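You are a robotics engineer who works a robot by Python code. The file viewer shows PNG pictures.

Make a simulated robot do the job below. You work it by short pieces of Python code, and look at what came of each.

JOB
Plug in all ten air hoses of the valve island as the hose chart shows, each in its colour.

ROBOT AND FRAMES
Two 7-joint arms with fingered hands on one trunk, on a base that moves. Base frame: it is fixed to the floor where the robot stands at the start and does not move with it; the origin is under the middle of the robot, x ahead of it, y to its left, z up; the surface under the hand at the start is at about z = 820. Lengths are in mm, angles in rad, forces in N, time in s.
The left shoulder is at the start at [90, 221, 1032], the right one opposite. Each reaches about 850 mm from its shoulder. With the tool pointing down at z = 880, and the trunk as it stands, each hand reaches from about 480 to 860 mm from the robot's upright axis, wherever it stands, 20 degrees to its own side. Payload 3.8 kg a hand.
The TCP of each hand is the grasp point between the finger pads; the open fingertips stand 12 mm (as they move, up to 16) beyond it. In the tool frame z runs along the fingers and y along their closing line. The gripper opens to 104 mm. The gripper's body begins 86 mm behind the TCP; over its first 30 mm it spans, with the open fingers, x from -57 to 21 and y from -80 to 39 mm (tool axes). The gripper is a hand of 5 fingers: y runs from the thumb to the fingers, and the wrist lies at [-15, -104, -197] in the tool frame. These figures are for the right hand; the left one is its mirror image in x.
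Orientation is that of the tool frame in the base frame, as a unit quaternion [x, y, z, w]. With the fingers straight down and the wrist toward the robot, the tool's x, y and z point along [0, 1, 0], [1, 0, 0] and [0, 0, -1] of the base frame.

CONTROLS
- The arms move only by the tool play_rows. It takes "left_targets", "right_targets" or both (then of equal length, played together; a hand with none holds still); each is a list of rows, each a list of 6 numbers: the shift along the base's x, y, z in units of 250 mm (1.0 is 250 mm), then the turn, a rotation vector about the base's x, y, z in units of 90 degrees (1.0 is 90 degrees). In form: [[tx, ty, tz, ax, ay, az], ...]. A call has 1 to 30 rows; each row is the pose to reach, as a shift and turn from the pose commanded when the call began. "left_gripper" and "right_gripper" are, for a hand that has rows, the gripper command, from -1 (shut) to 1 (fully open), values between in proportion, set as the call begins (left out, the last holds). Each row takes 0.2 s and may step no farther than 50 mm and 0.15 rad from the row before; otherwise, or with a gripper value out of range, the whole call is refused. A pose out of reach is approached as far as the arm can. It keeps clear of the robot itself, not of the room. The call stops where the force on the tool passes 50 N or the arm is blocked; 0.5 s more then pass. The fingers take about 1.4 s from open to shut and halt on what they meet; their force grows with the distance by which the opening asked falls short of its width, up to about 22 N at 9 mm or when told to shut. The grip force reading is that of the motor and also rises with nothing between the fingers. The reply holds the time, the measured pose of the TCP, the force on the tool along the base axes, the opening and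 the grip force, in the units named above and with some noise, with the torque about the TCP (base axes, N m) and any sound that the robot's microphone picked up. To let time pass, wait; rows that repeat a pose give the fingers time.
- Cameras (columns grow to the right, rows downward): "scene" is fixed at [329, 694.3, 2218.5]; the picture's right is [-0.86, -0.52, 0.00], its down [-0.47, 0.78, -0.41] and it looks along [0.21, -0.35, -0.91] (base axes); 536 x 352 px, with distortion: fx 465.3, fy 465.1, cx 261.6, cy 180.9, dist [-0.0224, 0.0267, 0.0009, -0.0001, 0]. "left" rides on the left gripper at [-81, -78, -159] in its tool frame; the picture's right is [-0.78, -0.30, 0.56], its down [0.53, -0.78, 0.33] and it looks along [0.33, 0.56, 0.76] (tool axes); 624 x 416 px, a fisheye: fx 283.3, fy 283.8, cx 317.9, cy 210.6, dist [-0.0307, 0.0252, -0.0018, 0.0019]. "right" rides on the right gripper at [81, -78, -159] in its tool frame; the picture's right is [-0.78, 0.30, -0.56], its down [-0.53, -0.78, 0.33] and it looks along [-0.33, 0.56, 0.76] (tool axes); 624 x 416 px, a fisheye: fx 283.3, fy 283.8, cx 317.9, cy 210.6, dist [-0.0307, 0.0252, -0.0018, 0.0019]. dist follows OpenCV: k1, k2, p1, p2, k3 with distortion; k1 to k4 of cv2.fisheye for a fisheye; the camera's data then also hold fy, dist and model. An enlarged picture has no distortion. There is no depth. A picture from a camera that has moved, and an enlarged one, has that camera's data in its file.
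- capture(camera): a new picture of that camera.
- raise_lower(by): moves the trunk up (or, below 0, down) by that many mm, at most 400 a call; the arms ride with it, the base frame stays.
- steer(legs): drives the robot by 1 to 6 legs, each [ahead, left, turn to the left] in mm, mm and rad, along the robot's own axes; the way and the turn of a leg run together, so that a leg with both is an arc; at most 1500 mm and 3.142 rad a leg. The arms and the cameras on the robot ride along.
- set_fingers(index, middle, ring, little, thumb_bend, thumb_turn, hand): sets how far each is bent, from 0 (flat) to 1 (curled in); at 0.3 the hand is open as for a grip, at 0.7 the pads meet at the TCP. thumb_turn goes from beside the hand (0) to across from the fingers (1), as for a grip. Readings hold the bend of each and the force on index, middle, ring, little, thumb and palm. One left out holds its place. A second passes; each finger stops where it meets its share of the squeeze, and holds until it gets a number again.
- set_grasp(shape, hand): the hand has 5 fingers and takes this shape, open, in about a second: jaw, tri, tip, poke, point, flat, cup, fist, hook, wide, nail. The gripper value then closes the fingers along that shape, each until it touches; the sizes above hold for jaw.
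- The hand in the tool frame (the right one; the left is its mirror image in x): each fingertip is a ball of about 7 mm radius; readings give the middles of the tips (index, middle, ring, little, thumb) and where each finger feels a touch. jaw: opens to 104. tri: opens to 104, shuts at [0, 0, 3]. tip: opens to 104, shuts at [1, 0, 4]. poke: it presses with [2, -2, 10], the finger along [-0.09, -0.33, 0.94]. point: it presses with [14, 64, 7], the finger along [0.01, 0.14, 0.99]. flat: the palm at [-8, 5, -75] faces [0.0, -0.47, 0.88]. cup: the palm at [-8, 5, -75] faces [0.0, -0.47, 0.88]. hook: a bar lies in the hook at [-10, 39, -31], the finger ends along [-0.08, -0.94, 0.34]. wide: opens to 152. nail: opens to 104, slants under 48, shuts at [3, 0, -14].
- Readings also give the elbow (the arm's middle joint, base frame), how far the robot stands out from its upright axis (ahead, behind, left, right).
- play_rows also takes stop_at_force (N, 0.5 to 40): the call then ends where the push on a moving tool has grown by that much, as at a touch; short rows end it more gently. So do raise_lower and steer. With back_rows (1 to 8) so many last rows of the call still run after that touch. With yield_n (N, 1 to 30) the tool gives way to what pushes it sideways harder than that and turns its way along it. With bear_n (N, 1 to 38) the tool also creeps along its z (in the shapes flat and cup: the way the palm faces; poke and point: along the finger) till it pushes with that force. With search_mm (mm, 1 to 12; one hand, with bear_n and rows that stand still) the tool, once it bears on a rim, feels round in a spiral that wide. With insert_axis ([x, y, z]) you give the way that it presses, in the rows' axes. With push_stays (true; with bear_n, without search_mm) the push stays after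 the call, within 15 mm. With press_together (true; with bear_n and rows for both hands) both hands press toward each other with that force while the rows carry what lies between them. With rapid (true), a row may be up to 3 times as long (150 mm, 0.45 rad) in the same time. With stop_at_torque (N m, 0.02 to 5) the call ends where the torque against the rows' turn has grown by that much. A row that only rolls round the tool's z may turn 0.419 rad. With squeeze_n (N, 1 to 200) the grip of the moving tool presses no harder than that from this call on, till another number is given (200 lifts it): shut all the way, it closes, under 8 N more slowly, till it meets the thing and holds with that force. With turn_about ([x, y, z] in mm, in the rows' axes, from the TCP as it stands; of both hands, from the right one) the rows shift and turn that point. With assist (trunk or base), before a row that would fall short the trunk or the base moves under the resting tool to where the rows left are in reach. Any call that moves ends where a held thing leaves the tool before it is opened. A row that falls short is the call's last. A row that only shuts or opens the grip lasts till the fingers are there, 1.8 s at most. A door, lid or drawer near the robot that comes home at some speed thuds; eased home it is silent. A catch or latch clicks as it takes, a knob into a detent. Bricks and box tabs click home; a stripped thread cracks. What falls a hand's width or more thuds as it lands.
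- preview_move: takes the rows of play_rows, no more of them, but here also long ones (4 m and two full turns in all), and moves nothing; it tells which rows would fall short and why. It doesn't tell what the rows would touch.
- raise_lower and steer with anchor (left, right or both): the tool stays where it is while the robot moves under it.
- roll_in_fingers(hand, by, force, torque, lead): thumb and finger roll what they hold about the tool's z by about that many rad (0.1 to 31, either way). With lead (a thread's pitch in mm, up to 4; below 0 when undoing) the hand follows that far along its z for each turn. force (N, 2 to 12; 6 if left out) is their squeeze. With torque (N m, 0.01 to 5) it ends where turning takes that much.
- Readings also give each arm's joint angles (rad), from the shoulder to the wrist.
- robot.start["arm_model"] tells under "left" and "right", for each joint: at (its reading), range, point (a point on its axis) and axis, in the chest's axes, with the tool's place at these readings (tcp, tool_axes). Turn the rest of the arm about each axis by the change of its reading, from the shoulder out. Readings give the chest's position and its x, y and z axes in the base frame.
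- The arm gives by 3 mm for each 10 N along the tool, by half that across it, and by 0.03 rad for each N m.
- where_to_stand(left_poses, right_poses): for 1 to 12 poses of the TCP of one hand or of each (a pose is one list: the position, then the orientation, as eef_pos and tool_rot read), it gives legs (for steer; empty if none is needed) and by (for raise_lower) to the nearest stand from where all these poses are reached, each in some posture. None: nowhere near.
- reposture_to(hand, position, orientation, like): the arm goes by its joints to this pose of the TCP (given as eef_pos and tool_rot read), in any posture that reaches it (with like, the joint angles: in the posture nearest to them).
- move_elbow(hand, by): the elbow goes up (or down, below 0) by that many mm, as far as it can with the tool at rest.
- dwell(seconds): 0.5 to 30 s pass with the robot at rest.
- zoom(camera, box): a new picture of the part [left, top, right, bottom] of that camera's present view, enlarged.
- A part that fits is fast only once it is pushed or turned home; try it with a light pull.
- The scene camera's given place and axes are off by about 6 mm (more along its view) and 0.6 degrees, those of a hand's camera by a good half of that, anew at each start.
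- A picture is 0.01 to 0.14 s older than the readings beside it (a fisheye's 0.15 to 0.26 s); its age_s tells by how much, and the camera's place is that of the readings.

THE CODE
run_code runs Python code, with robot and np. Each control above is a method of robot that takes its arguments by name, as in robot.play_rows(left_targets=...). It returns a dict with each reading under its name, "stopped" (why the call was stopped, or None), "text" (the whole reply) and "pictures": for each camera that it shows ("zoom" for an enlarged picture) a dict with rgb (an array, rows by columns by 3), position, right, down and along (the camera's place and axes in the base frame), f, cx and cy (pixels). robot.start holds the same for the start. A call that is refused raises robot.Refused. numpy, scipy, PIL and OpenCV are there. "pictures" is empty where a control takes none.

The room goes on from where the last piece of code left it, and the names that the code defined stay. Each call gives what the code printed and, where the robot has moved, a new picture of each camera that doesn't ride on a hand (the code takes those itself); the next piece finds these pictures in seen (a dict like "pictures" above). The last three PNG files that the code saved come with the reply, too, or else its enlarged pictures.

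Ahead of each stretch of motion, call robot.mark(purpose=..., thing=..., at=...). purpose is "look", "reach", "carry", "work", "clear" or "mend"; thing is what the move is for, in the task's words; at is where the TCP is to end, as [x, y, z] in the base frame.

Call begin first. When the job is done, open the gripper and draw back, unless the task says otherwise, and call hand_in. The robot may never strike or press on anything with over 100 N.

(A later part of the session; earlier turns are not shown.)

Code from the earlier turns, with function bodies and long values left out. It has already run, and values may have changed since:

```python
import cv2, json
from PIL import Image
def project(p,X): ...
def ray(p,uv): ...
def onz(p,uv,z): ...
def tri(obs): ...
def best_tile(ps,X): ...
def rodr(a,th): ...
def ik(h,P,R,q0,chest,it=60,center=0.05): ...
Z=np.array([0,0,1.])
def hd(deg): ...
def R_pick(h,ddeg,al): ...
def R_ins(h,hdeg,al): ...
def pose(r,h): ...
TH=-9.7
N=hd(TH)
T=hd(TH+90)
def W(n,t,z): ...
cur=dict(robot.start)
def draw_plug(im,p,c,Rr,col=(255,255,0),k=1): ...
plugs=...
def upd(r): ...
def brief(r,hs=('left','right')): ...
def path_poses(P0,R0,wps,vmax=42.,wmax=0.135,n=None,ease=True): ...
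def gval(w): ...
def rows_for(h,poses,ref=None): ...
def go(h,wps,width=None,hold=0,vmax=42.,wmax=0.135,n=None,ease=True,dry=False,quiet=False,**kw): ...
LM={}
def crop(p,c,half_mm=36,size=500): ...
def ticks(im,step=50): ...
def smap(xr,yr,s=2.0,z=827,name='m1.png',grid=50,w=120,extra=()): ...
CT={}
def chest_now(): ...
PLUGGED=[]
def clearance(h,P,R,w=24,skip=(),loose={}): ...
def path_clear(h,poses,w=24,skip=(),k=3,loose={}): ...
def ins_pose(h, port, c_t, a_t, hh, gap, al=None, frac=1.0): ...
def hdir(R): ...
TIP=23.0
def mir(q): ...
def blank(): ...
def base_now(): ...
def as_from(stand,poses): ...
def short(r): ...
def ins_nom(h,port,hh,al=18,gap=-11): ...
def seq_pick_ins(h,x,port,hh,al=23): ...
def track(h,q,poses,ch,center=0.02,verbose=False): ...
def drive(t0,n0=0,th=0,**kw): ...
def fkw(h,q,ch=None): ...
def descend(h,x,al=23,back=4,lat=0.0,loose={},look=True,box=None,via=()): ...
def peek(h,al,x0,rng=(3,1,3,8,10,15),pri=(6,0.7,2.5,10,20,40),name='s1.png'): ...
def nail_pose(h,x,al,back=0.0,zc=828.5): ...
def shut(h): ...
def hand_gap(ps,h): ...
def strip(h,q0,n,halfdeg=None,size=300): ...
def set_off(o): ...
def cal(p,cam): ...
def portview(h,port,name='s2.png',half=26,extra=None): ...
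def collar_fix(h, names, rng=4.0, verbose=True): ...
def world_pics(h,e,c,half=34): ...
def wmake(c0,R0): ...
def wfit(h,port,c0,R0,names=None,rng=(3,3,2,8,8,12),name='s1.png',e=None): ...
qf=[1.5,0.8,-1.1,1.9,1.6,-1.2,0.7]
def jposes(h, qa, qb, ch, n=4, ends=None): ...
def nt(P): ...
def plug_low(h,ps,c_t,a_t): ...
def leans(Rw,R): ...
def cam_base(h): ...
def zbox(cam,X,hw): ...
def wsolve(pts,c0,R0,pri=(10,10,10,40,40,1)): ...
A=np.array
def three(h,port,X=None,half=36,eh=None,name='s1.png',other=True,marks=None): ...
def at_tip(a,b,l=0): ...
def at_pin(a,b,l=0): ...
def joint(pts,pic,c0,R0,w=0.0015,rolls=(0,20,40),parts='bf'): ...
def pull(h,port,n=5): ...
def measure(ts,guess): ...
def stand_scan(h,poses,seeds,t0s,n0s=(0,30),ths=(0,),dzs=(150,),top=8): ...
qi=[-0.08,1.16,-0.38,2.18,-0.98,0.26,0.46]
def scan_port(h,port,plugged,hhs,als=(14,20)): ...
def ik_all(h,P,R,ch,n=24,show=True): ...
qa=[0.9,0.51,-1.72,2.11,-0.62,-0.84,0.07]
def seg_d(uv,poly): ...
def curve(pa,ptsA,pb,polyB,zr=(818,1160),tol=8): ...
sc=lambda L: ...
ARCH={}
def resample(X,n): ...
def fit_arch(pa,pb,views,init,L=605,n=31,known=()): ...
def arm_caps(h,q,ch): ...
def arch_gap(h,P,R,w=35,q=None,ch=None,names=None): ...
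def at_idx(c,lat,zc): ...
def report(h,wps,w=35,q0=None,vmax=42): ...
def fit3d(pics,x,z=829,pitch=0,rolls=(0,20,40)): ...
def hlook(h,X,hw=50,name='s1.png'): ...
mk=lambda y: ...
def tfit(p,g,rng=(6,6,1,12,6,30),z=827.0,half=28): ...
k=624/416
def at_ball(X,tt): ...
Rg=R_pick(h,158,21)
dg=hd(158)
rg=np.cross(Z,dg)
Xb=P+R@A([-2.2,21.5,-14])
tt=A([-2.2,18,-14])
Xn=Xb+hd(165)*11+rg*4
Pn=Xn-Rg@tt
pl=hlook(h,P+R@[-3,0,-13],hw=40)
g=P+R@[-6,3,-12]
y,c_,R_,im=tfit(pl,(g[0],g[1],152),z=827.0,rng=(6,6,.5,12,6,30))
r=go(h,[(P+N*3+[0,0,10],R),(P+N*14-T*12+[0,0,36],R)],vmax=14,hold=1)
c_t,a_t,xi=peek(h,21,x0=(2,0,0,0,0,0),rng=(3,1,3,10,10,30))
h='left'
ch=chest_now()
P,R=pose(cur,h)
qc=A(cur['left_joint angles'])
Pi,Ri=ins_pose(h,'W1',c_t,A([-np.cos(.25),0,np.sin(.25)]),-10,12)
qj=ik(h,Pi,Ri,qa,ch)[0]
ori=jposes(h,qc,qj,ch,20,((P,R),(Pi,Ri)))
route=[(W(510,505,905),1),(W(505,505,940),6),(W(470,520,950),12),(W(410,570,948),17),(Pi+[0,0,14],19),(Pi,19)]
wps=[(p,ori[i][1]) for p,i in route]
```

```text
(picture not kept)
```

```python
r=go(h,wps,hold=1); print(r['left_fingertips'])
P,R=pose(cur,h); v3=three(h,'W1',LM['W1']+[0,0,22],half=38,marks=[P+R@(c_t+m*a_t) for m in (TIP,12,-12,-22)])
```

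```text
t 287.2 stopped None
  left pos [481.9, 563.9, 921.6] F [0.7, 0.5, -0.4] w 6.6 ff [21.5, 0.1, 0.1, 0.0, 20.1, 0.1] q [1.5, 1.71, -2.3, 2.33, -2.25, -0.41, 1.72]
  > left_touch: [[-2.9, 6.2, -9.8], -, -, -, [-5.0, -7.1, -9.3]]
  > left joints allow a turn about the tool's z of: [0.698, -2.793]
[[-3.8, 10.9, -13.7], [9.3, -1.7, -58.5], [25.2, -4.3, -65.1], [36.7, -6.3, -70.8], [-3.6, -12.6, -13.7]]
at 287 s; pictures: scene, s1.png
```

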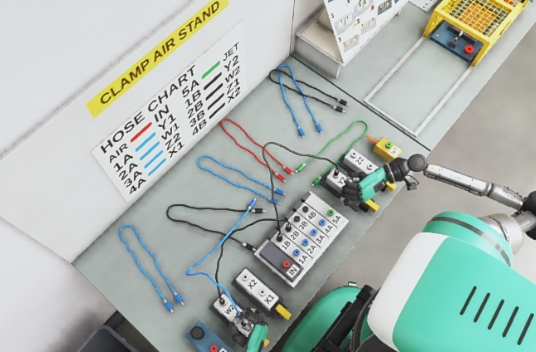

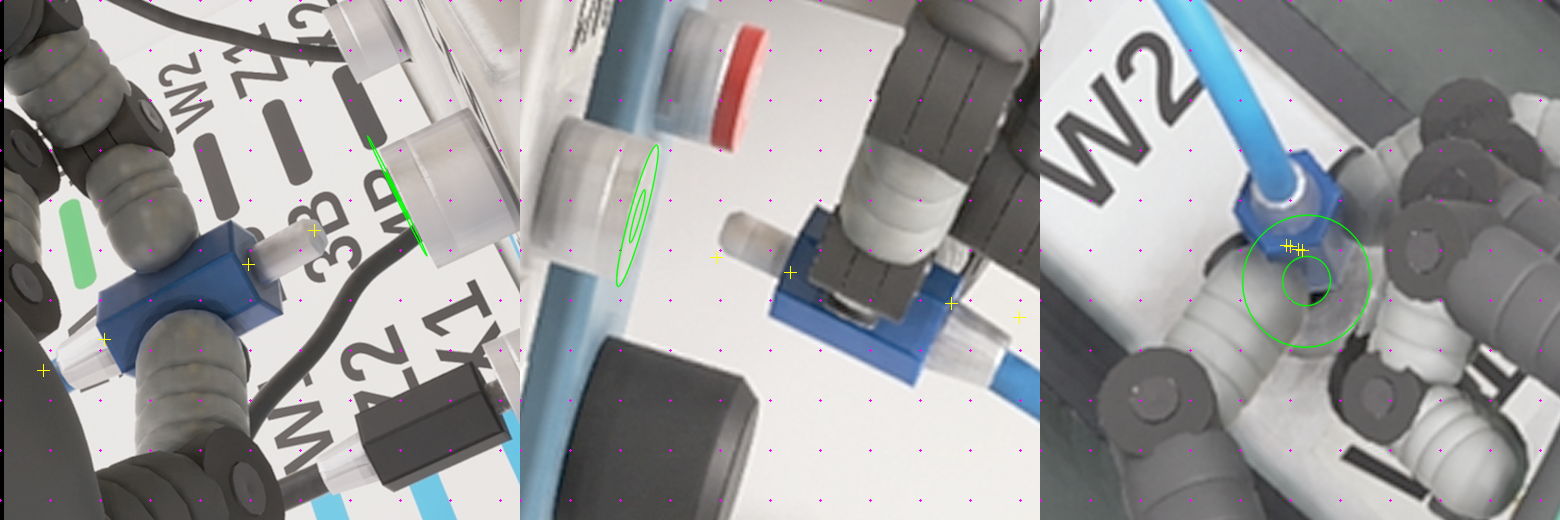

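```python
def tie(q,X,uv):
    # shift the camera so that X appears at uv
    dvec=ray(q,A(uv,float)); dvec=dvec/np.linalg.norm(dvec); v=X-q['position']; off=v-dvec*(v@dvec); q2=dict(q); q2['position']=q['position']+off; return q2,off
def solve3(h,port,v,ports_uv,pl_uv):
    P,R=pose(cur,h); qs=[]; offs=[]
    for q,uv in zip(v,ports_uv):
        q2,off=tie(q,LM[port],uv) if uv is not None else (q,np.zeros(3)); qs.append(q2); offs.append(off.round(1))
    pts=[(q,(m,0,0),A(uv,float)) for q,L in zip(qs,pl_uv) for m,uv in zip((TIP,12,-12,-22),L) if uv is not None]
    d=hdir(R); c,Rw=wsolve(pts,LM[port]+[0,0,30],np.array([-Z,np.cross(d,-Z),d]).T); lft=np.cross(Z,d); tp=c+TIP*Rw[:,0]-LM[port]
    print('cam shifts',offs); print('lean fwd,left',[float(a) for a in leans(Rw,R)],'tip-port d,left,z',(A([tp@d,tp@lft,tp[2]])).round(1)); return c,Rw
cw,Rw=solve3('left','W1',v3,[(409.5,202),(120,208),None],[[(314,236),(254,268),(118,333),(66,368)],[(204,229),(272,260),(418,330),(478,366)],[None,None,(249,203),(241,184)]]); blank()
```

```text
res [ 2.4 -1.3  0.9 -0.7  1.4  0.8  1.  -1.6  1.2 -0.4  1.1  0.4  1.6  1.3
  2.2 -0.5 -0.3 -0.  -0.1 -0.1]
cam shifts [array([-1.2, -1.2,  1.2]), array([ 1. , -0.4, -0.1]), array([0., 0., 0.])]
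lean fwd,left [8.0, -1.8] tip-port d,left,z [-1.  -1.2 13.3]
at 287 s; pictures: b.png
```

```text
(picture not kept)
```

```python
def aim(h,port,c,Rw,thumb=2.0,back=0.0,frac=1.0,amin=None):
    # returns f(z): hand pose with the stem tip z over the mouth and the plug upright (top a little toward the thumb)
    P,R=pose(cur,h); d=hdir(R); th=-np.r_[R[:2,1],0]; th/=np.linalg.norm(th)
    tgt=-(Z+th*np.tan(np.radians(thumb))-d*np.tan(np.radians(back))); tgt/=np.linalg.norm(tgt); a=Rw[:,0]; rv=np.cross(a,tgt); s=np.linalg.norm(rv)
    Q=rodr(rv/s,np.arctan2(s,a@tgt)*frac); tip=c+TIP*a
    return lambda z:(LM[port]+[0,0,z]+Q@(P-tip),Q@R)
def enter(h,port,f,z0=4.0,zend=-8.0,F=7,thing='hose plug',check=True):
    ps=path_poses(*pose(cur,h),[f(z0)],vmax=6,wmax=0.06,ease=False); ps+=path_poses(*ps[-1],[f(zend)],vmax=3.5,ease=False)
    cl=path_clear(h,ps+[f(-11)],w=24,skip=(port,)); print('clear',cl)
    if check and cl[0][0]<0: return None
    robot.mark(purpose='work',thing=thing+' into '+port,at=[float(v) for v in f(-11)[0]])
    r=upd(robot.play_rows(**{h+'_targets':rows_for(h,ps)},stop_at_force=F)); brief(r,[h]); P,R=pose(cur,h); print('tip depth by the hand %.1f'%(P[2]-f(0)[0][2])); return r
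f=aim('left','W1',cw,Rw,thumb=2,back=0.5)
r=enter('left','W1',f,thing='blue hose plug')
v3=three('left','W1',LM['W1']+[0,0,18],half=34)
```

```text
clear [(10.6, 'table', 'cam', 7), (11.0, 'AIR', 'thumb', 7), (15.7, 'W', 'thumb', 7)]
t 289.6 stopped stopped in row 7 (left hand): the force on the tool changed by as much as was asked; the commanded pose now lies on the row's line, as far along as the tool got
  left pos [481.9, 568.3, 903.4] F [0.0, 0.9, 0.1] w 6.5 ff [22.0, 0.1, 0.0, 0.1, 21.7, 0.0] q [1.45, 1.57, -2.4, 2.2, -2.16, -0.73, 1.55]
  > left_touch: [[-2.3, 7.1, -9.8], -, -, -, [-3.6, -7.5, -9.0]]
  > left joints allow a turn about the tool's z of: [0.524, -2.443]
  > stopped in row 7 (left hand): the force on the tool changed by as much as was asked; the commanded pose now lies on the row's line, as far along as the tool got
tip depth by the hand -6.2
at 290 s; pictures: scene, s1.png
```

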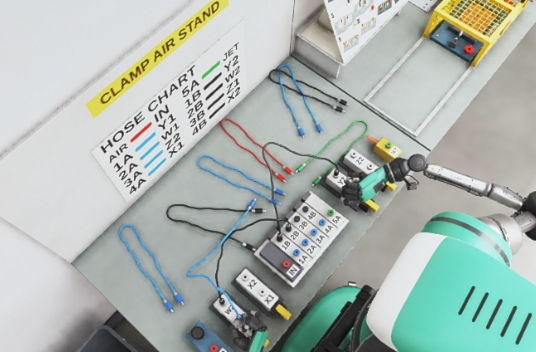

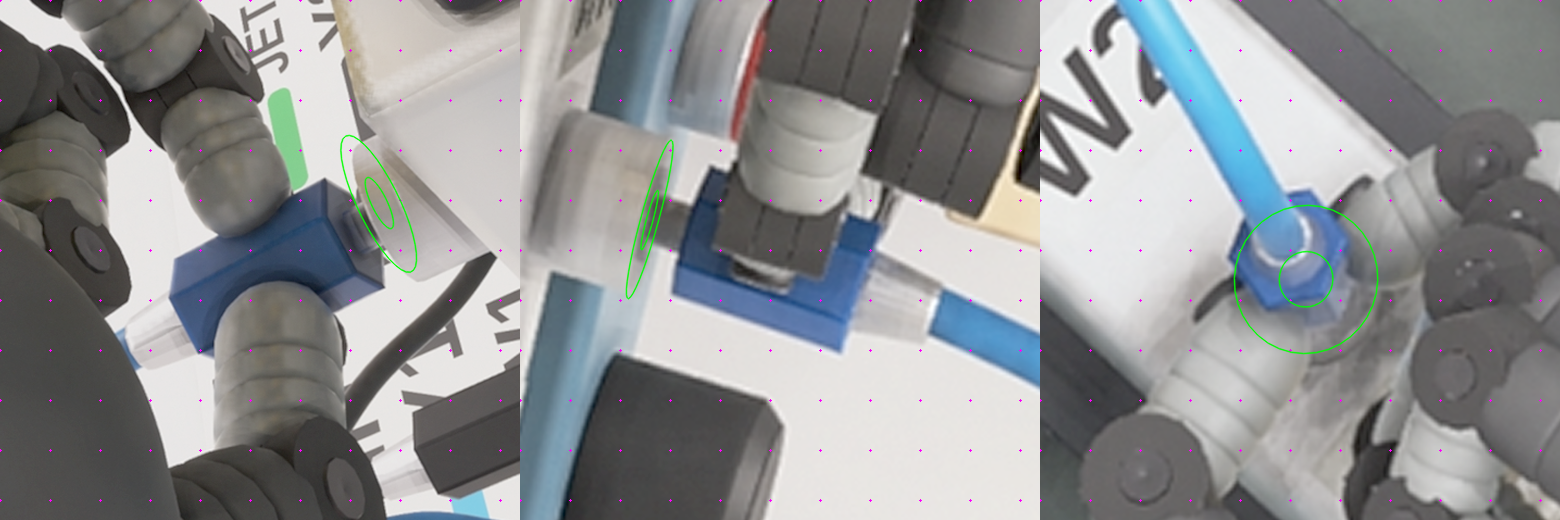

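```python
def press(h,port,thing,shift=(0,0,0),F=26,n=5):
    P,R=pose(cur,h); robot.mark(purpose='work',thing='press '+thing+' home in '+port,at=[float(v) for v in P+[0,0,-6]])
    r=go(h,[(P+A(shift),R)],n=1,hold=n-1,bear_n=F,insert_axis=[0,0,-1]); ok='snap' in r['text']
    if ok: pull(h,port)
    return ok
ok=press('left','W1','blue hose plug'); print(ok)
v3=three('left','W1',LM['W1']+[0,0,16],half=34)
ts,im=smap((380,900),(100,720),1.6)
```

```text
t 291.1 stopped None
  left pos [480.7, 567.8, 895.0] F [-0.7, 1.5, 17.4] w 6.0 ff [21.6, 0.0, 0.0, 0.0, 23.1, 0.1] q [1.42, 1.52, -2.41, 2.16, -2.13, -0.78, 1.52]
  > left_mean force: [-0.29, 2.7, 12.78]
  > left_touch: [[-1.1, 7.3, -9.1], -, -, -, [2.6, -5.6, -8.6]]
  > right_mean force: [0.0, 0.4, -0.05]
  > left joints allow a turn about the tool's z of: [0.524, -2.443]
  > heard: snap
t 292.4 stopped None
  left pos [481.3, 568.9, 899.3] F [-1.3, -1.0, -7.4] w 7.5 ff [24.3, 0.1, 0.1, 0.0, 21.7, 0.1] q [1.43, 1.54, -2.4, 2.18, -2.15, -0.76, 1.53]
  > left_mean force: [-0.55, -0.49, -3.08]
  > left_touch: [[-0.9, 6.6, -10.5], -, -, -, [-1.2, -7.3, -9.2]]
  > right_mean force: [-0.01, 0.22, 0.17]
  > left joints allow a turn about the tool's z of: [0.524, -2.443]
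True
at 292 s; pictures: scene, s1.png, m1.png
```

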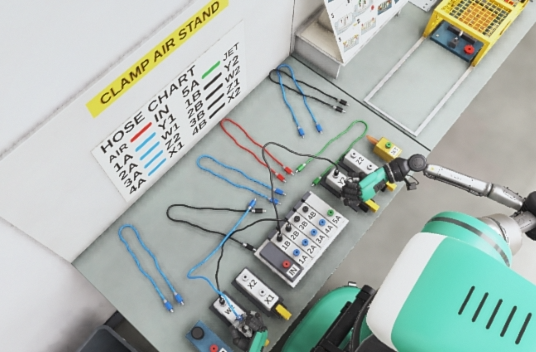

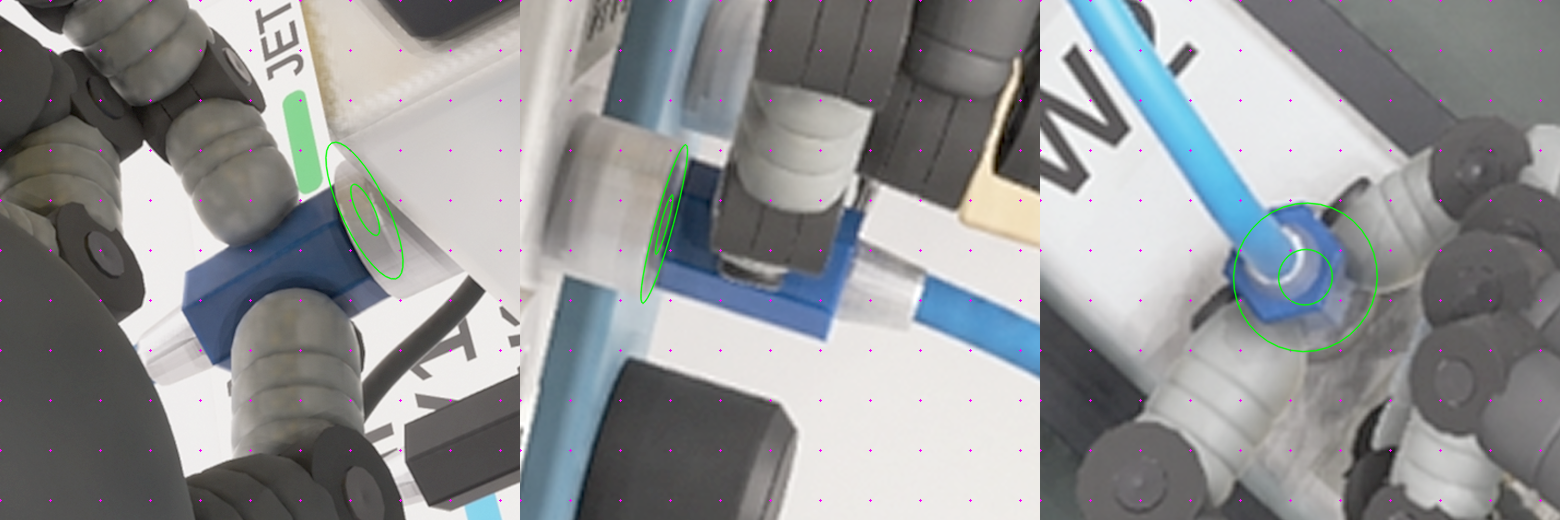

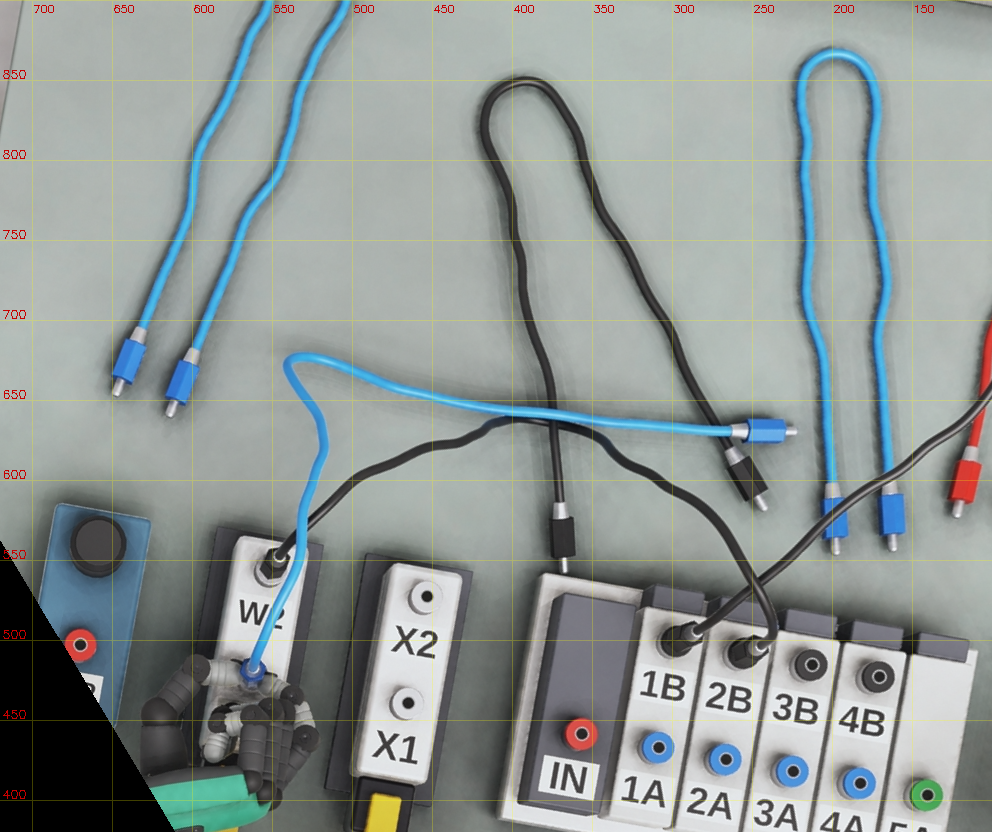

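```python
ts2,im=smap((540,700),(170,330),4.2,w=88,name=None)
pr=zbox('right',A([620,245,835.]),30); pl=zbox('left',A([620,245,835.]),30)
Image.fromarray(np.hstack([cv2.resize(im,(624,624)),ticks(pr['rgb'].copy())])).save('s1.png')
measure(ts2,{'K2b':(600,254,213),'B2b':(631,241,270)}); Image.fromarray(np.hstack([cv2.resize(im,(624,624)),ticks(pr['rgb'].copy())])).save('s2.png')
```

```text
K2b [601.1 253.  210.3] n,t [550, 351] score 0.42
B2b [630.8 243.4 270.6] n,t [581, 346] score 0.29
at 292 s; pictures: s1.png, s2.png
```

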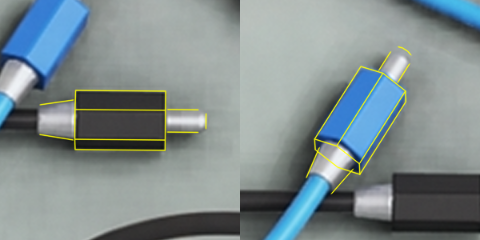

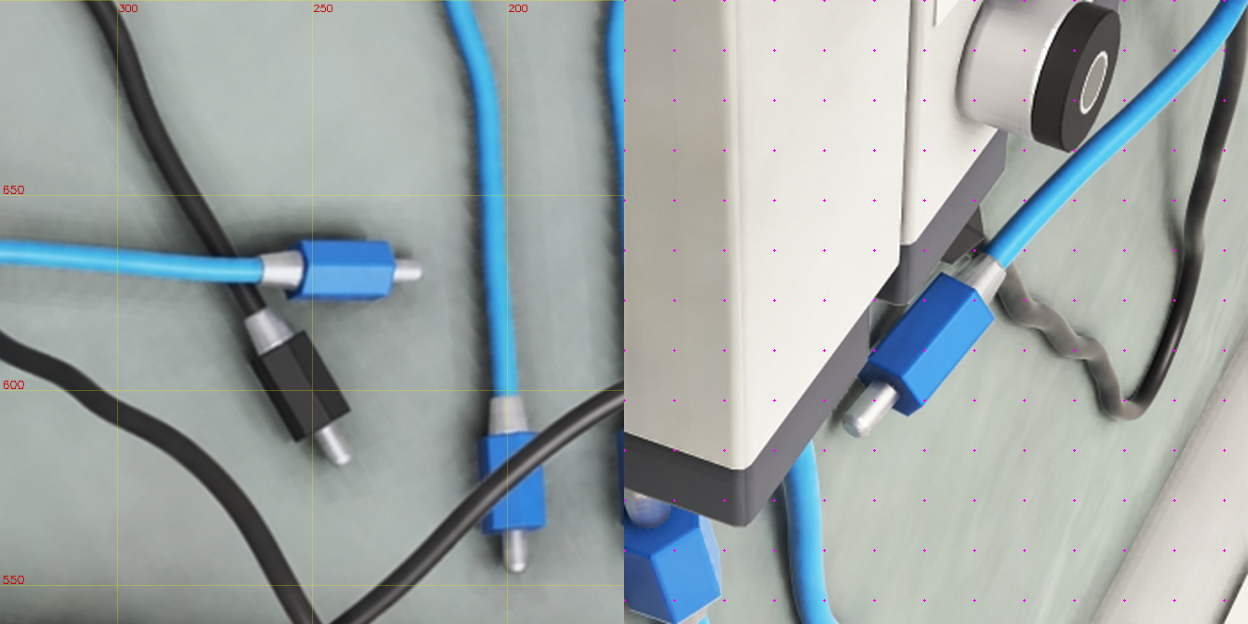

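```python
e=collar_fix('right',['5A','4A','4B','3B','Y1'],rng=5); pr2=dict(pr); pr2['position']=pr['position']-e
psb=best_tile(ts2,[631,243,827]); cs_=[crop(p_,A([630,243,832.]),30,420) for p_ in (pr2,psb)]
for m,uv,xy in ((TIP,(233,425),(630.5,222.5)),(-22,(366,265),(631.5,263))):
    X,res=tri([(pr2,A(uv,float)),(psb,project(psb,A([*xy,827.])))]); print(m,X.round(1),np.round(res,1))
y,s,cB,RB=fit3d(cs_,[630,243,270],z=832,pitch=12); print(y.round(1),s); ims=[]
for q in cs_:
    im=q['rgb'].copy(); draw_plug(im,q,cB,RB); ims.append(im)
Image.fromarray(np.hstack(ims)).save('s1.png')
for dy in (0,12,25):
    for back in (3,0):
        Pg,Rg=nail_pose('left',A([cB[0],cB[1],270+dy]),15,back=back,zc=cB[2]+3); q=ik('left',Pg,Rg,qf,chest_now())[0]
        print(dy,back,clearance('left',Pg,Rg,w=35,skip=('table',),loose={'K2b':plugs['K2b'],'B3a':plugs['B3a']})[:2],arch_gap('left',Pg,Rg,q=q))
```

```text
ports appear shifted by [-0.47  0.79  0.11] {'5A': np.float64(0.95), '4A': np.float64(0.97), '4B': np.float64(0.98), '3B': np.float64(0.95), 'Y1': np.float64(0.71)}
23.0 [630.5 222.4 825.9] [0.4 0.4]
-22 [629.8 265.3 832.8] [0.6 0.6]
[630.4 244.3 829.1 272.2  11.    6. ] 0.3129041725580187
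0 3 [(-8.8, 'K2b', 'thumb'), (26.6, 'h1B', 'flange')] [(-26, 'K3', 'flange', [454, 382, 1006]), (-20, 'K1', 'flange', [493, 402, 945])]
0 0 [(-8.4, 'K2b', 'thumb'), (26.8, 'h1B', 'flange')] [(-28, 'K3', 'flange', [460, 377, 1007]), (-18, 'K1', 'flange', [493, 402, 945])]
12 3 [(-6.5, 'K2b', 'thumb'), (24.3, 'h1B', 'flange')] [(-38, 'K3', 'flange', [460, 377, 1007]), (-16, 'K1', 'flange', [466, 381, 961])]
12 0 [(-4.8, 'K2b', 'thumb'), (23.1, 'B3a', 'thumb')] [(-36, 'K3', 'flange', [467, 373, 1008]), (-14, 'K1', 'flange', [466, 381, 961])]
25 3 [(-0.8, 'K2b', 'thumb'), (17.4, 'B3a', 'thumb')] [(-15, 'K3', 'flange', [479, 364, 1007]), (-4, 'K1', 'flange', [454, 372, 962])]
25 0 [(1.9, 'K2b', 'thumb'), (15.1, 'B3a', 'thumb')] [(-15, 'K3', 'flange', [479, 364, 1007]), (-1, 'K1', 'flange', [454, 372, 962])]
at 292 s; pictures: s1.png
```

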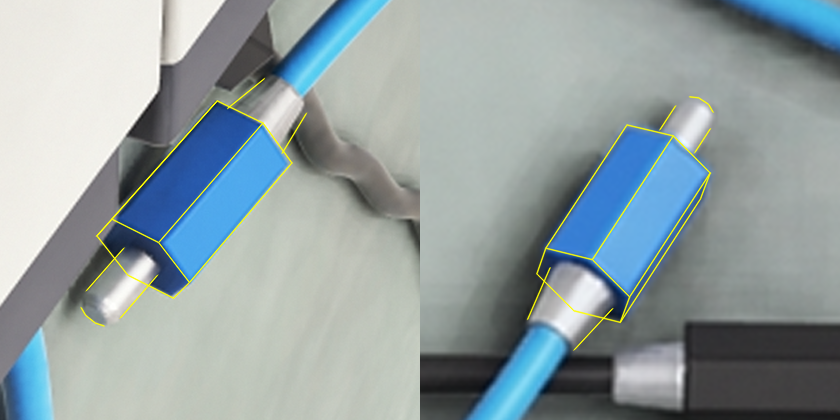

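```python
ARCH['B2']=resample([LM['W1']+[0,0,34],W(372,638,970),W(420,625,1010),W(490,612,990),W(550,620,930),W(575,640,885),W(572,590,865),W(565,480,845),W(580,368,833)],60)
h='left'; ch=chest_now(); P,R=pose(cur,h); xB=A([cB[0],cB[1],272.])
Pl,Rl=nail_pose(h,xB,10,back=-19,zc=833.5); Ph=Pl+[0,0,32]
print(clearance(h,Pl,Rl,w=36,skip=('table',),loose={'K2b':plugs['K2b'],'B3a':plugs['B3a']})[:3])
P1=P-hdir(R)*28+[0,0,32]; q1=ik(h,P1,R,cur['left_joint angles'],ch,center=0.0)[0]; qh=ik(h,Ph,Rl,qf,ch)[0]; print(q1.round(2),qh.round(2))
ori=jposes(h,q1,qh,ch,20,((P1,R),(Ph,Rl)))
route=[(W(385,560,950),1),(W(470,500,960),6),(W(550,455,945),13),(W(582,400,905),18),(Ph,19)]
wps=[(p,ori[i][1]) for p,i in route]
report(h,[(P1,R)]+wps,w=36)
for p,r_ in wps: print(nt(p),'cam',nt(p+r_@CT[h][0]),arch_gap(h,p,r_)[:2])
blank()
```

```text
[(6.3, 'K2b', 'thumb'), (11.7, 'B3a', 'thumb'), (35.2, 'h2B', 'flange')]
[ 1.44  1.77 -2.37  2.31 -2.36 -0.67  1.68] [ 1.28  0.05 -1.54  1.2   0.57 -1.21  1.59]
arches [(-28, 'K3', 'flange', [490, 354, 1005], 22), (4, 'B2', 'thumb', [371, 639, 938], 2), (5, 'K1', 'thumb', [493, 402, 945], 17)]
fixed [(0.8, 'Xarm', 'cam', 5), (18.2, 'Xblk', 'cam', 6), (24.1, 'AIR', 'thumb', 0)] other hand 120 q end [ 1.03 -0.01 -1.19  1.2   0.27 -1.3   1.37]
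23 rows: every row is in reach
[385, 560, 950] cam [221, 639, 880] [(22, 'B2', 'thumb', [371, 638, 949]), (63, 'K1', 'thumb', [436, 636, 940])]
[470, 500, 960] cam [285, 506, 899] [(49, 'K3', 'idx', [434, 395, 978]), (61, 'B2', 'flange', [372, 638, 969])]
[550, 455, 945] cam [382, 364, 982] [(28, 'K3', 'palm', [440, 391, 991]), (30, 'K1', 'thumb', [512, 420, 918])]
[582, 400, 905] cam [491, 321, 1058] [(14, 'K1', 'thumb', [498, 405, 940]), (14, 'K3', 'flange', [467, 373, 1008])]
[585, 328, 851] cam [519, 261, 1022] [(-28, 'K3', 'flange', [490, 354, 1005]), (18, 'K1', 'flange', [478, 390, 956])]
at 292 s; pictures: scene, b.png
```

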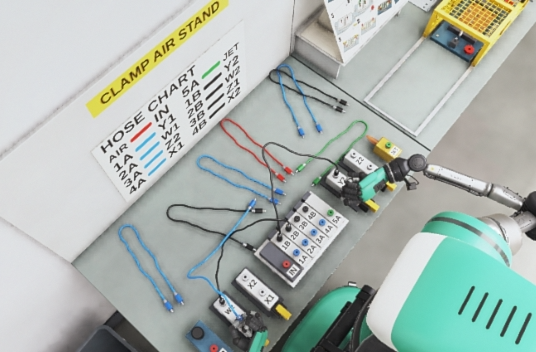

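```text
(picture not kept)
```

```python
P2,R2=W(375,570,955),R_ins(h,TH-15,20); q2=ik(h,P2,R2,q1,ch,center=0.0)[0]
ori=jposes(h,q2,qh,ch,20,((P2,R2),(Ph,Rl)))
route=[(W(470,505,970),5),(W(550,462,960),12),(W(582,405,915),18),(Ph,19)]
wps=[(P2,R2)]+[(p,ori[i][1]) for p,i in route]
report(h,[(P1,R)]+wps,w=36)
for p,r_ in wps: print(nt(p),'cam',nt(p+r_@CT[h][0]),arch_gap(h,p,r_)[:2])
blank()
```

```text
arches [(-28, 'K3', 'flange', [490, 354, 1005], 23), (5, 'B2', 'thumb', [371, 638, 949], 2), (15, 'K1', 'thumb', [509, 417, 924], 18)]
fixed [(24.1, 'AIR', 'thumb', 0), (26.7, 'cW1', 'idx', 0), (29.1, 'table', 'cam', 0)] other hand 141 q end [ 1.21  0.04 -1.44  1.2   0.49 -1.24  1.53]
24 rows: every row is in reach
[375, 570, 955] cam [224, 691, 933] [(10, 'B2', 'thumb', [372, 638, 959]), (62, 'K1', 'thumb', [438, 635, 947])]
[470, 505, 970] cam [286, 567, 952] [(31, 'B2', 'flange', [395, 632, 989]), (50, 'K1', 'thumb', [487, 595, 973])]
[550, 462, 960] cam [364, 421, 999] [(52, 'K1', 'thumb', [512, 420, 918]), (62, 'K3', 'palm', [449, 385, 1001])]
[582, 405, 915] cam [489, 333, 1070] [(18, 'K1', 'thumb', [493, 402, 945]), (27, 'K3', 'flange', [467, 373, 1008])]
[585, 328, 851] cam [519, 261, 1022] [(-28, 'K3', 'flange', [490, 354, 1005]), (18, 'K1', 'flange', [478, 390, 956])]
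at 292 s; pictures: scene, b.png
```

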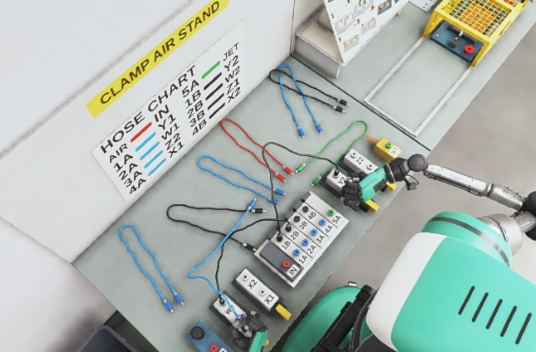

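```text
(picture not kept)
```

```python
def play(h,ps,width=None,quiet=False,**kw):
    # any number of poses, in calls of at most 30 rows
    for i in range(0,len(ps),30):
        a={h+'_targets':rows_for(h,ps[i:i+30])}
        if width is not None and i==0: a[h+'_gripper']=gval(width)
        r=upd(robot.play_rows(**a,**kw))
        if r['stopped']: break
    if not quiet: brief(r,[h])
    return r
def leave(h,port,then,purpose,thing,back=30,upz=26,width=22,hold=1):
    P,R=pose(cur,h); d=hdir(R); P1=P+[0,0,-2.0]
    ps=[(P1,R)]*2+path_poses(P1,R,[(P1-d*14+[0,0,5],R),(P1-d*back+[0,0,upz],R)],vmax=16,ease=False)
    robot.mark(purpose='clear',thing='plug in '+port,at=[float(v) for v in ps[-1][0]])
    if port not in PLUGGED: PLUGGED.append(port)
    r=play(h,ps,width=width,quiet=bool(then))
    if then and not r['stopped']:
        robot.mark(purpose=purpose,thing=thing,at=[float(v) for v in then[-1][0]]); ps=path_poses(*pose(cur,h),then); r=play(h,ps+[ps[-1]]*hold)
    return r
wps[0]=(W(362,572,955),R2)
leave(h,'W1',wps,'reach','other plug of the blue hose from W1',back=36)
P,R=pose(cur,h); pl=hlook(h,A([615,238,828.]),hw=48)
```

```text
t 295.2 stopped None
  left pos [455.9, 502.8, 953.0] F [-0.6, -0.1, 0.1] w 20.9 ff [0.1, 0.0, 0.1, 0.0, 0.0, 0.0] q [1.34, 1.65, -2.06, 2.51, -1.81, -0.24, 1.4]
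  > left hand out of reach, approached as far as the arm can: row 3 (row 3: joint 4 at its end (1 is at the shoulder); short by 11.0 mm and 0.035 rad)
  > left joints allow a turn about the tool's z of: [0.0, -3.316]
at 295 s; pictures: scene, s1.png
```

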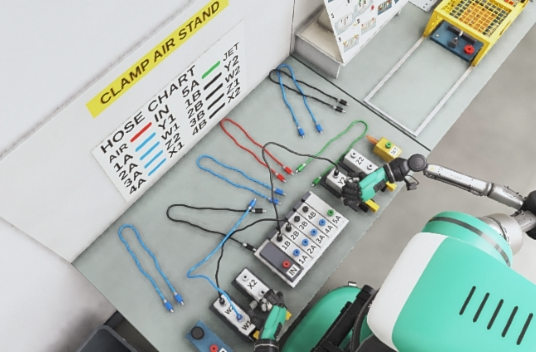

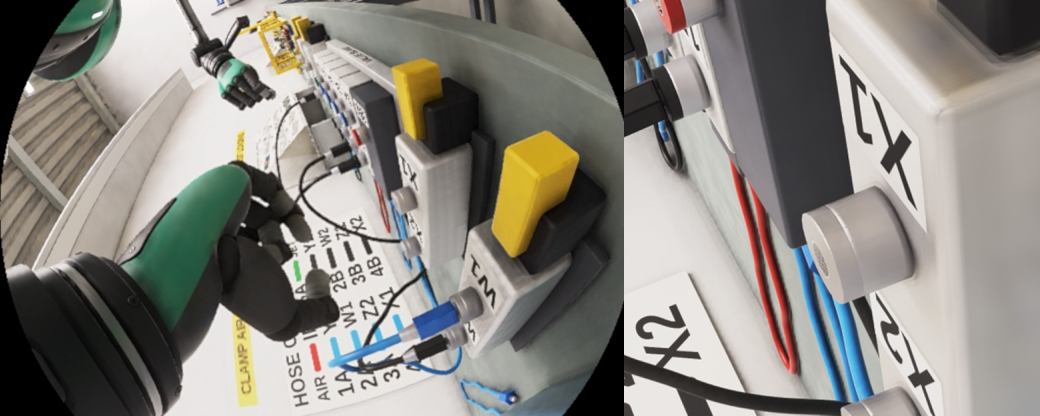

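```python
r=go(h,wps[1:],dry=True)
if 'every row' in r['text']:
    r=go(h,wps[1:],hold=1); pl=hlook(h,A([615,238,828.]),hw=48)
```

```text
21 rows: every row is in reach
t 300.2 stopped None
  left pos [630.8, 224.6, 851.2] F [0.0, 1.6, 1.1] w 20.9 ff [0.0, 0.0, 0.0, 0.1, 0.0, 0.0] q [1.18, 0.03, -1.42, 1.19, 0.46, -1.25, 1.51]
  > left joints allow a turn about the tool's z of: [1.047, -0.698]
at 300 s; pictures: scene, s1.png
```

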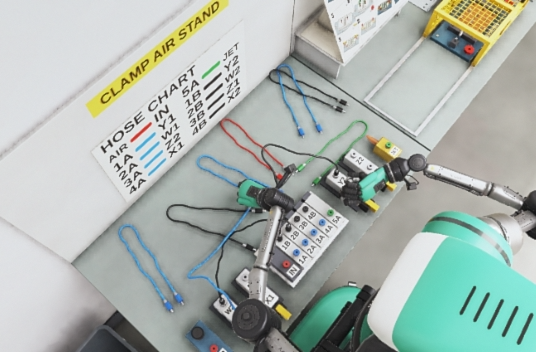

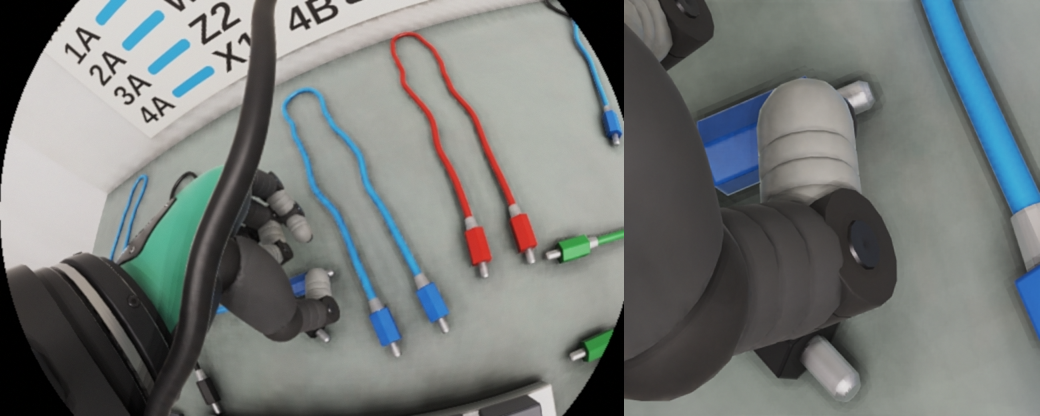

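```python
tB=onz(pl,A([246,94])*k,825.5); tK=onz(pl,A([222,388])*k,826.6); print(tB,cB+TIP*RB[:,0]); print(tK,np.r_[plugs['K2b'][:2],826.6]+TIP*hd(plugs['K2b'][2]))
pb=zbox(h,np.r_[plugs['B3a'][:2],827],30); print(tfit(pb,plugs['B3a'],z=826.6)[0],plugs['B3a']); blank()
```

```text
[630.33958452 222.70984958 825.5       ] [631.31011623 221.68773468 824.71127381]
[582.041221   243.60338923 826.6       ] [581.29445673 241.34083617 826.6       ]
[ 5.759e+02  1.999e+02  8.265e+02  1.834e+02  8.000e-01 -1.000e-01] score 0.40
[ 5.75898356e+02  1.99888615e+02  8.26489168e+02  1.83386377e+02
  7.94564980e-01 -5.68341072e-02] [576.4787473  198.88807613 183.70301529]
at 300 s; pictures: b.png
```

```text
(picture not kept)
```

```python
xB=A([cB[0]-0.5,cB[1]+1.3,272.]); Pl,Rl=nail_pose(h,xB,10,back=-19,zc=834.5); Pg,Rg=nail_pose(h,xB,10,back=3,zc=832.5)
r=go(h,[(Pl+[0,0,4],Rl),(Pl+(Pg-Pl)*0.15,Rl),(Pg,Rg)],vmax=5,hold=1,stop_at_force=5)
P,R=pose(cur,h); pl=hlook(h,P+R@[-3,0,-13],hw=40); ps_=zbox('scene',A([620,245,830.]),44)
g=P+R@[-6,0,-12]; y,c_,R_,im=tfit(pl,(g[0],g[1],272),z=828,rng=(6,6,2,12,8,30))
def rel(h,c_,R_):
    P,R=pose(cur,h)
    for nm,i in (('index',0),('thumb',4)):
        X=P+R@A(cur[h+'_fingertips'][i]); lat=np.cross(Z,R_[:,0]); print(nm,'lateral',round((X-c_)@lat,1),'along',round((X-c_)@R_[:,0],1),'z',round(X[2]-c_[2],1))
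rel(h,c_,R_); Image.fromarray(im).save('s2.png')
```

```text
t 303.3 stopped None
  left pos [632.8, 247.3, 817.1] F [-0.4, -0.6, 0.8] w 20.9 ff [0.0, 0.0, 0.0, 0.0, 0.3, 0.0] q [1.13, 0.1, -1.45, 1.22, 0.43, -1.18, 1.54]
  > left joints allow a turn about the tool's z of: [1.047, -0.873]
[628.1 251.7 827.8 272.8  10.1   3.9] score 0.33
index lateral 22.5 along 3.4 z 2.3
thumb lateral -14.5 along 4.6 z 4.2
at 303 s; pictures: scene, s1.png, s2.png
```

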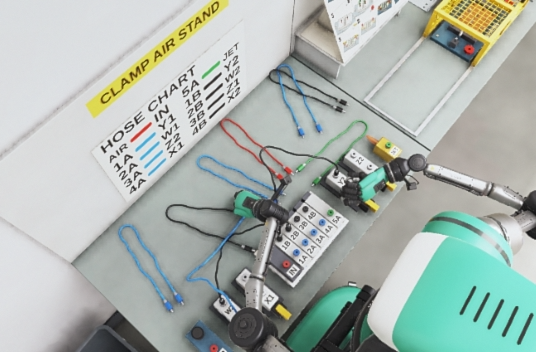

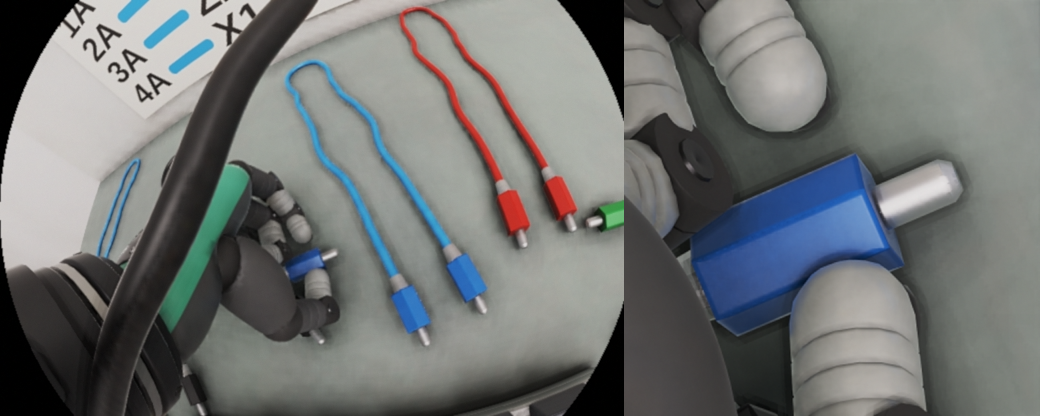

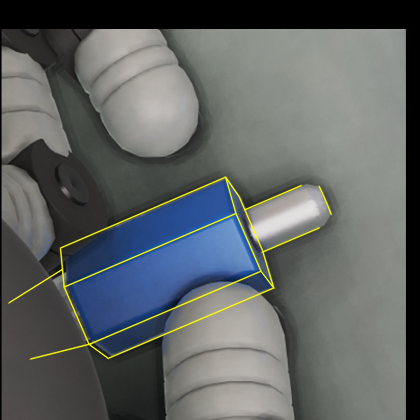

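```python
r=go(h,[(P+A([-3.5,9.5,0.3]),R)],n=2,hold=1,stop_at_force=5)
P,R=pose(cur,h); pl=hlook(h,P+R@[-3,0,-13],hw=40)
g=P+R@[-4,0,-12]; y,c_,R_,im=tfit(pl,(g[0],g[1],272),z=828,rng=(6,6,2,12,8,30)); rel(h,c_,R_); Image.fromarray(im).save('s2.png')
```

```text
t 304.3 stopped None
  left pos [629.6, 257.9, 818.1] F [-0.3, -0.8, 0.3] w 20.9 ff [0.0, 0.0, 0.0, 0.0, 0.1, 0.1] q [1.13, 0.14, -1.45, 1.28, 0.42, -1.2, 1.55]
  > left joints allow a turn about the tool's z of: [1.047, -1.047]
[625.8 258.3 827.9 270.6   8.9   1.9] score 0.41
index lateral 21.9 along -1.6 z 3.1
thumb lateral -15.2 along 1.1 z 5.0
at 304 s; pictures: scene, s1.png, s2.png
```

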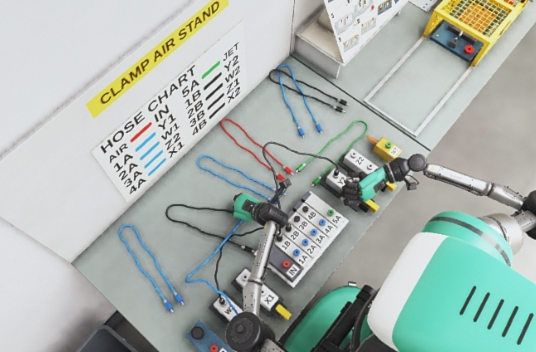

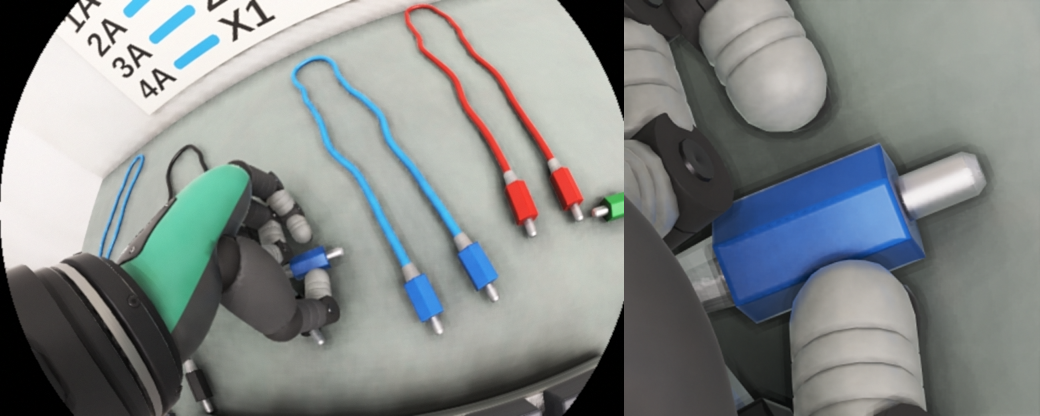

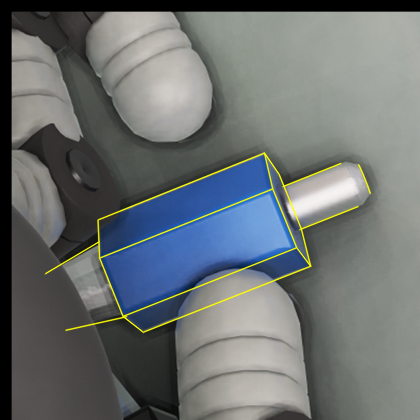

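```python
r=go(h,[(P+A([-1.5,6,-0.8]),R)],n=2,quiet=True); shut(h)
c_t,a_t,xi=peek(h,10,x0=(2,0,0,0,8,0),rng=(4,1,3,10,10,30))
ps_=zbox('scene',W(480,300,1000),55); pr=zbox('right',W(480,330,990),70)
Image.fromarray(np.hstack([cv2.resize(ps_['rgb'],(953,624),interpolation=cv2.INTER_CUBIC),pr['rgb']])).save('s2.png')
```

```text
shut: t 307.2 w 8.2 motor 22.0 [18.7, 0.0, 0.0, 0.0, 17.6, 0.0] [[-2.1, 6.0, -10.6], None, None, None, [-3.1, -9.3, -11.6]] F [0.2, -0.8, 0.6] [627.4, 264.8, 816.9]
in hand [-1.  -0.3 -2.6  0.1  6.7 -1. ] score 0.38 centre [ -1.8  -1.  -10.1] axis [-0.958  0.002  0.288] alpha 16.7
at 307 s; pictures: scene, s1.png, s2.png
```

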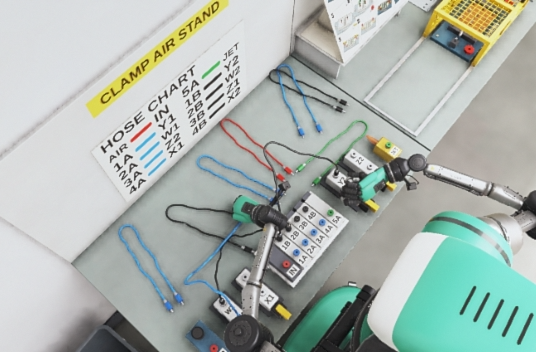

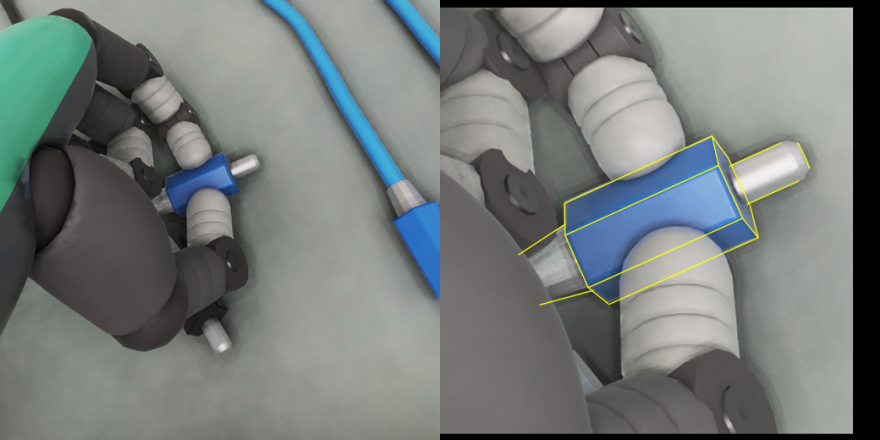

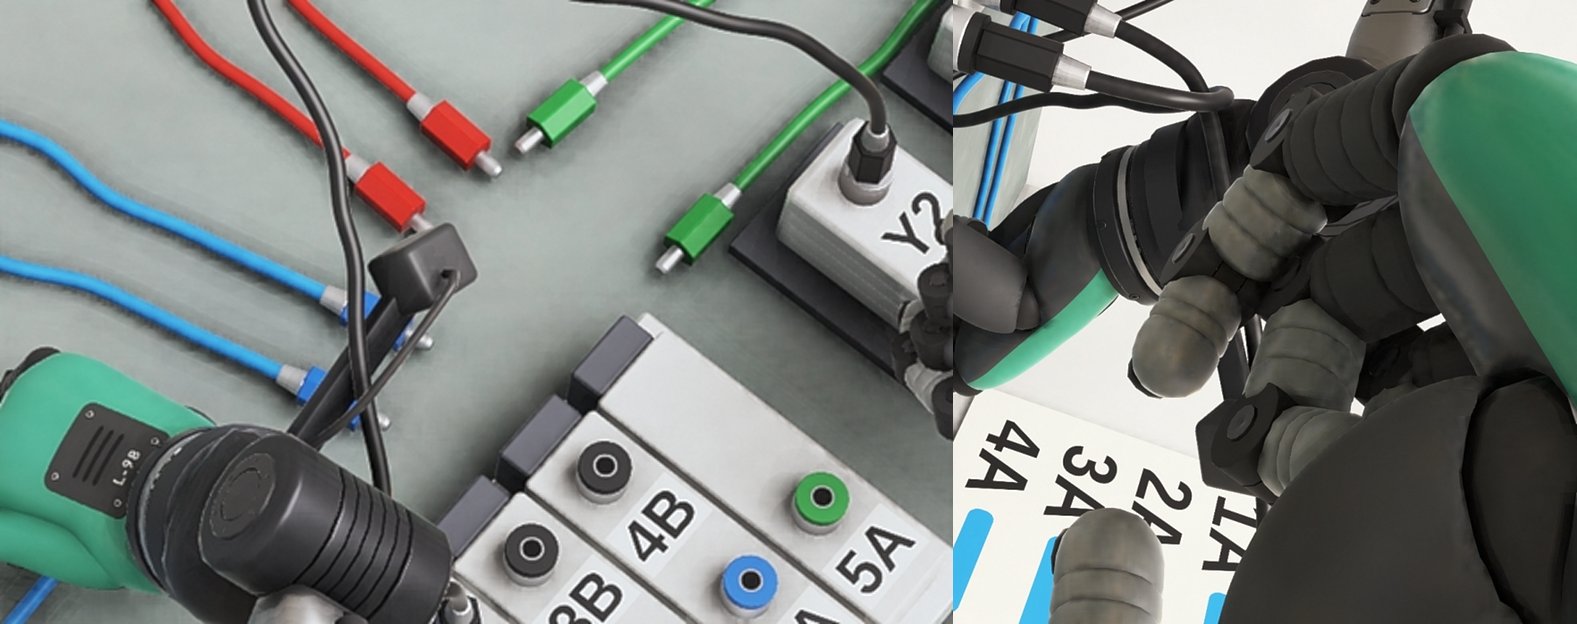

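```python
P,R=pose(cur,h)
robot.mark(purpose='carry',thing='blue hose plug to 2A',at=[float(v) for v in ins_nom(h,'2A',-12,12,gap=12)[0]])
r=go(h,[(P+N*4+[0,0,10],R),(P+N*22+T*20+[0,0,16],R),(P+N*42+T*52+[0,0,24],R)],vmax=16,hold=1,stop_at_force=8)
ps_=zbox('scene',W(500,340,1000),70); Image.fromarray(cv2.resize(ps_['rgb'],(953,624),interpolation=cv2.INTER_CUBIC)).save('s2.png')
c_t,a_t,xi=peek(h,10,x0=xi,rng=(3,1,3,10,10,30))
```

```text
t 311.1 stopped None
  left pos [677.1, 308.4, 840.7] F [-0.4, -0.7, 0.4] w 8.1 ff [18.5, 0.0, 0.1, 0.0, 17.2, 0.1] q [1.18, 0.26, -1.4, 1.29, 0.52, -1.14, 1.43]
  > left_touch: [[-2.6, 6.5, -11.1], -, -, -, [-3.0, -9.6, -11.6]]
  > left joints allow a turn about the tool's z of: [0.873, -1.047]
in hand [-1.2  0.3 -3.9  0.8  6.4 -7.1] score 0.30 centre [-1.4 -0.4 -8.9] axis [-0.959  0.014  0.283] alpha 16.4
at 311 s; pictures: scene, s2.png, s1.png
```

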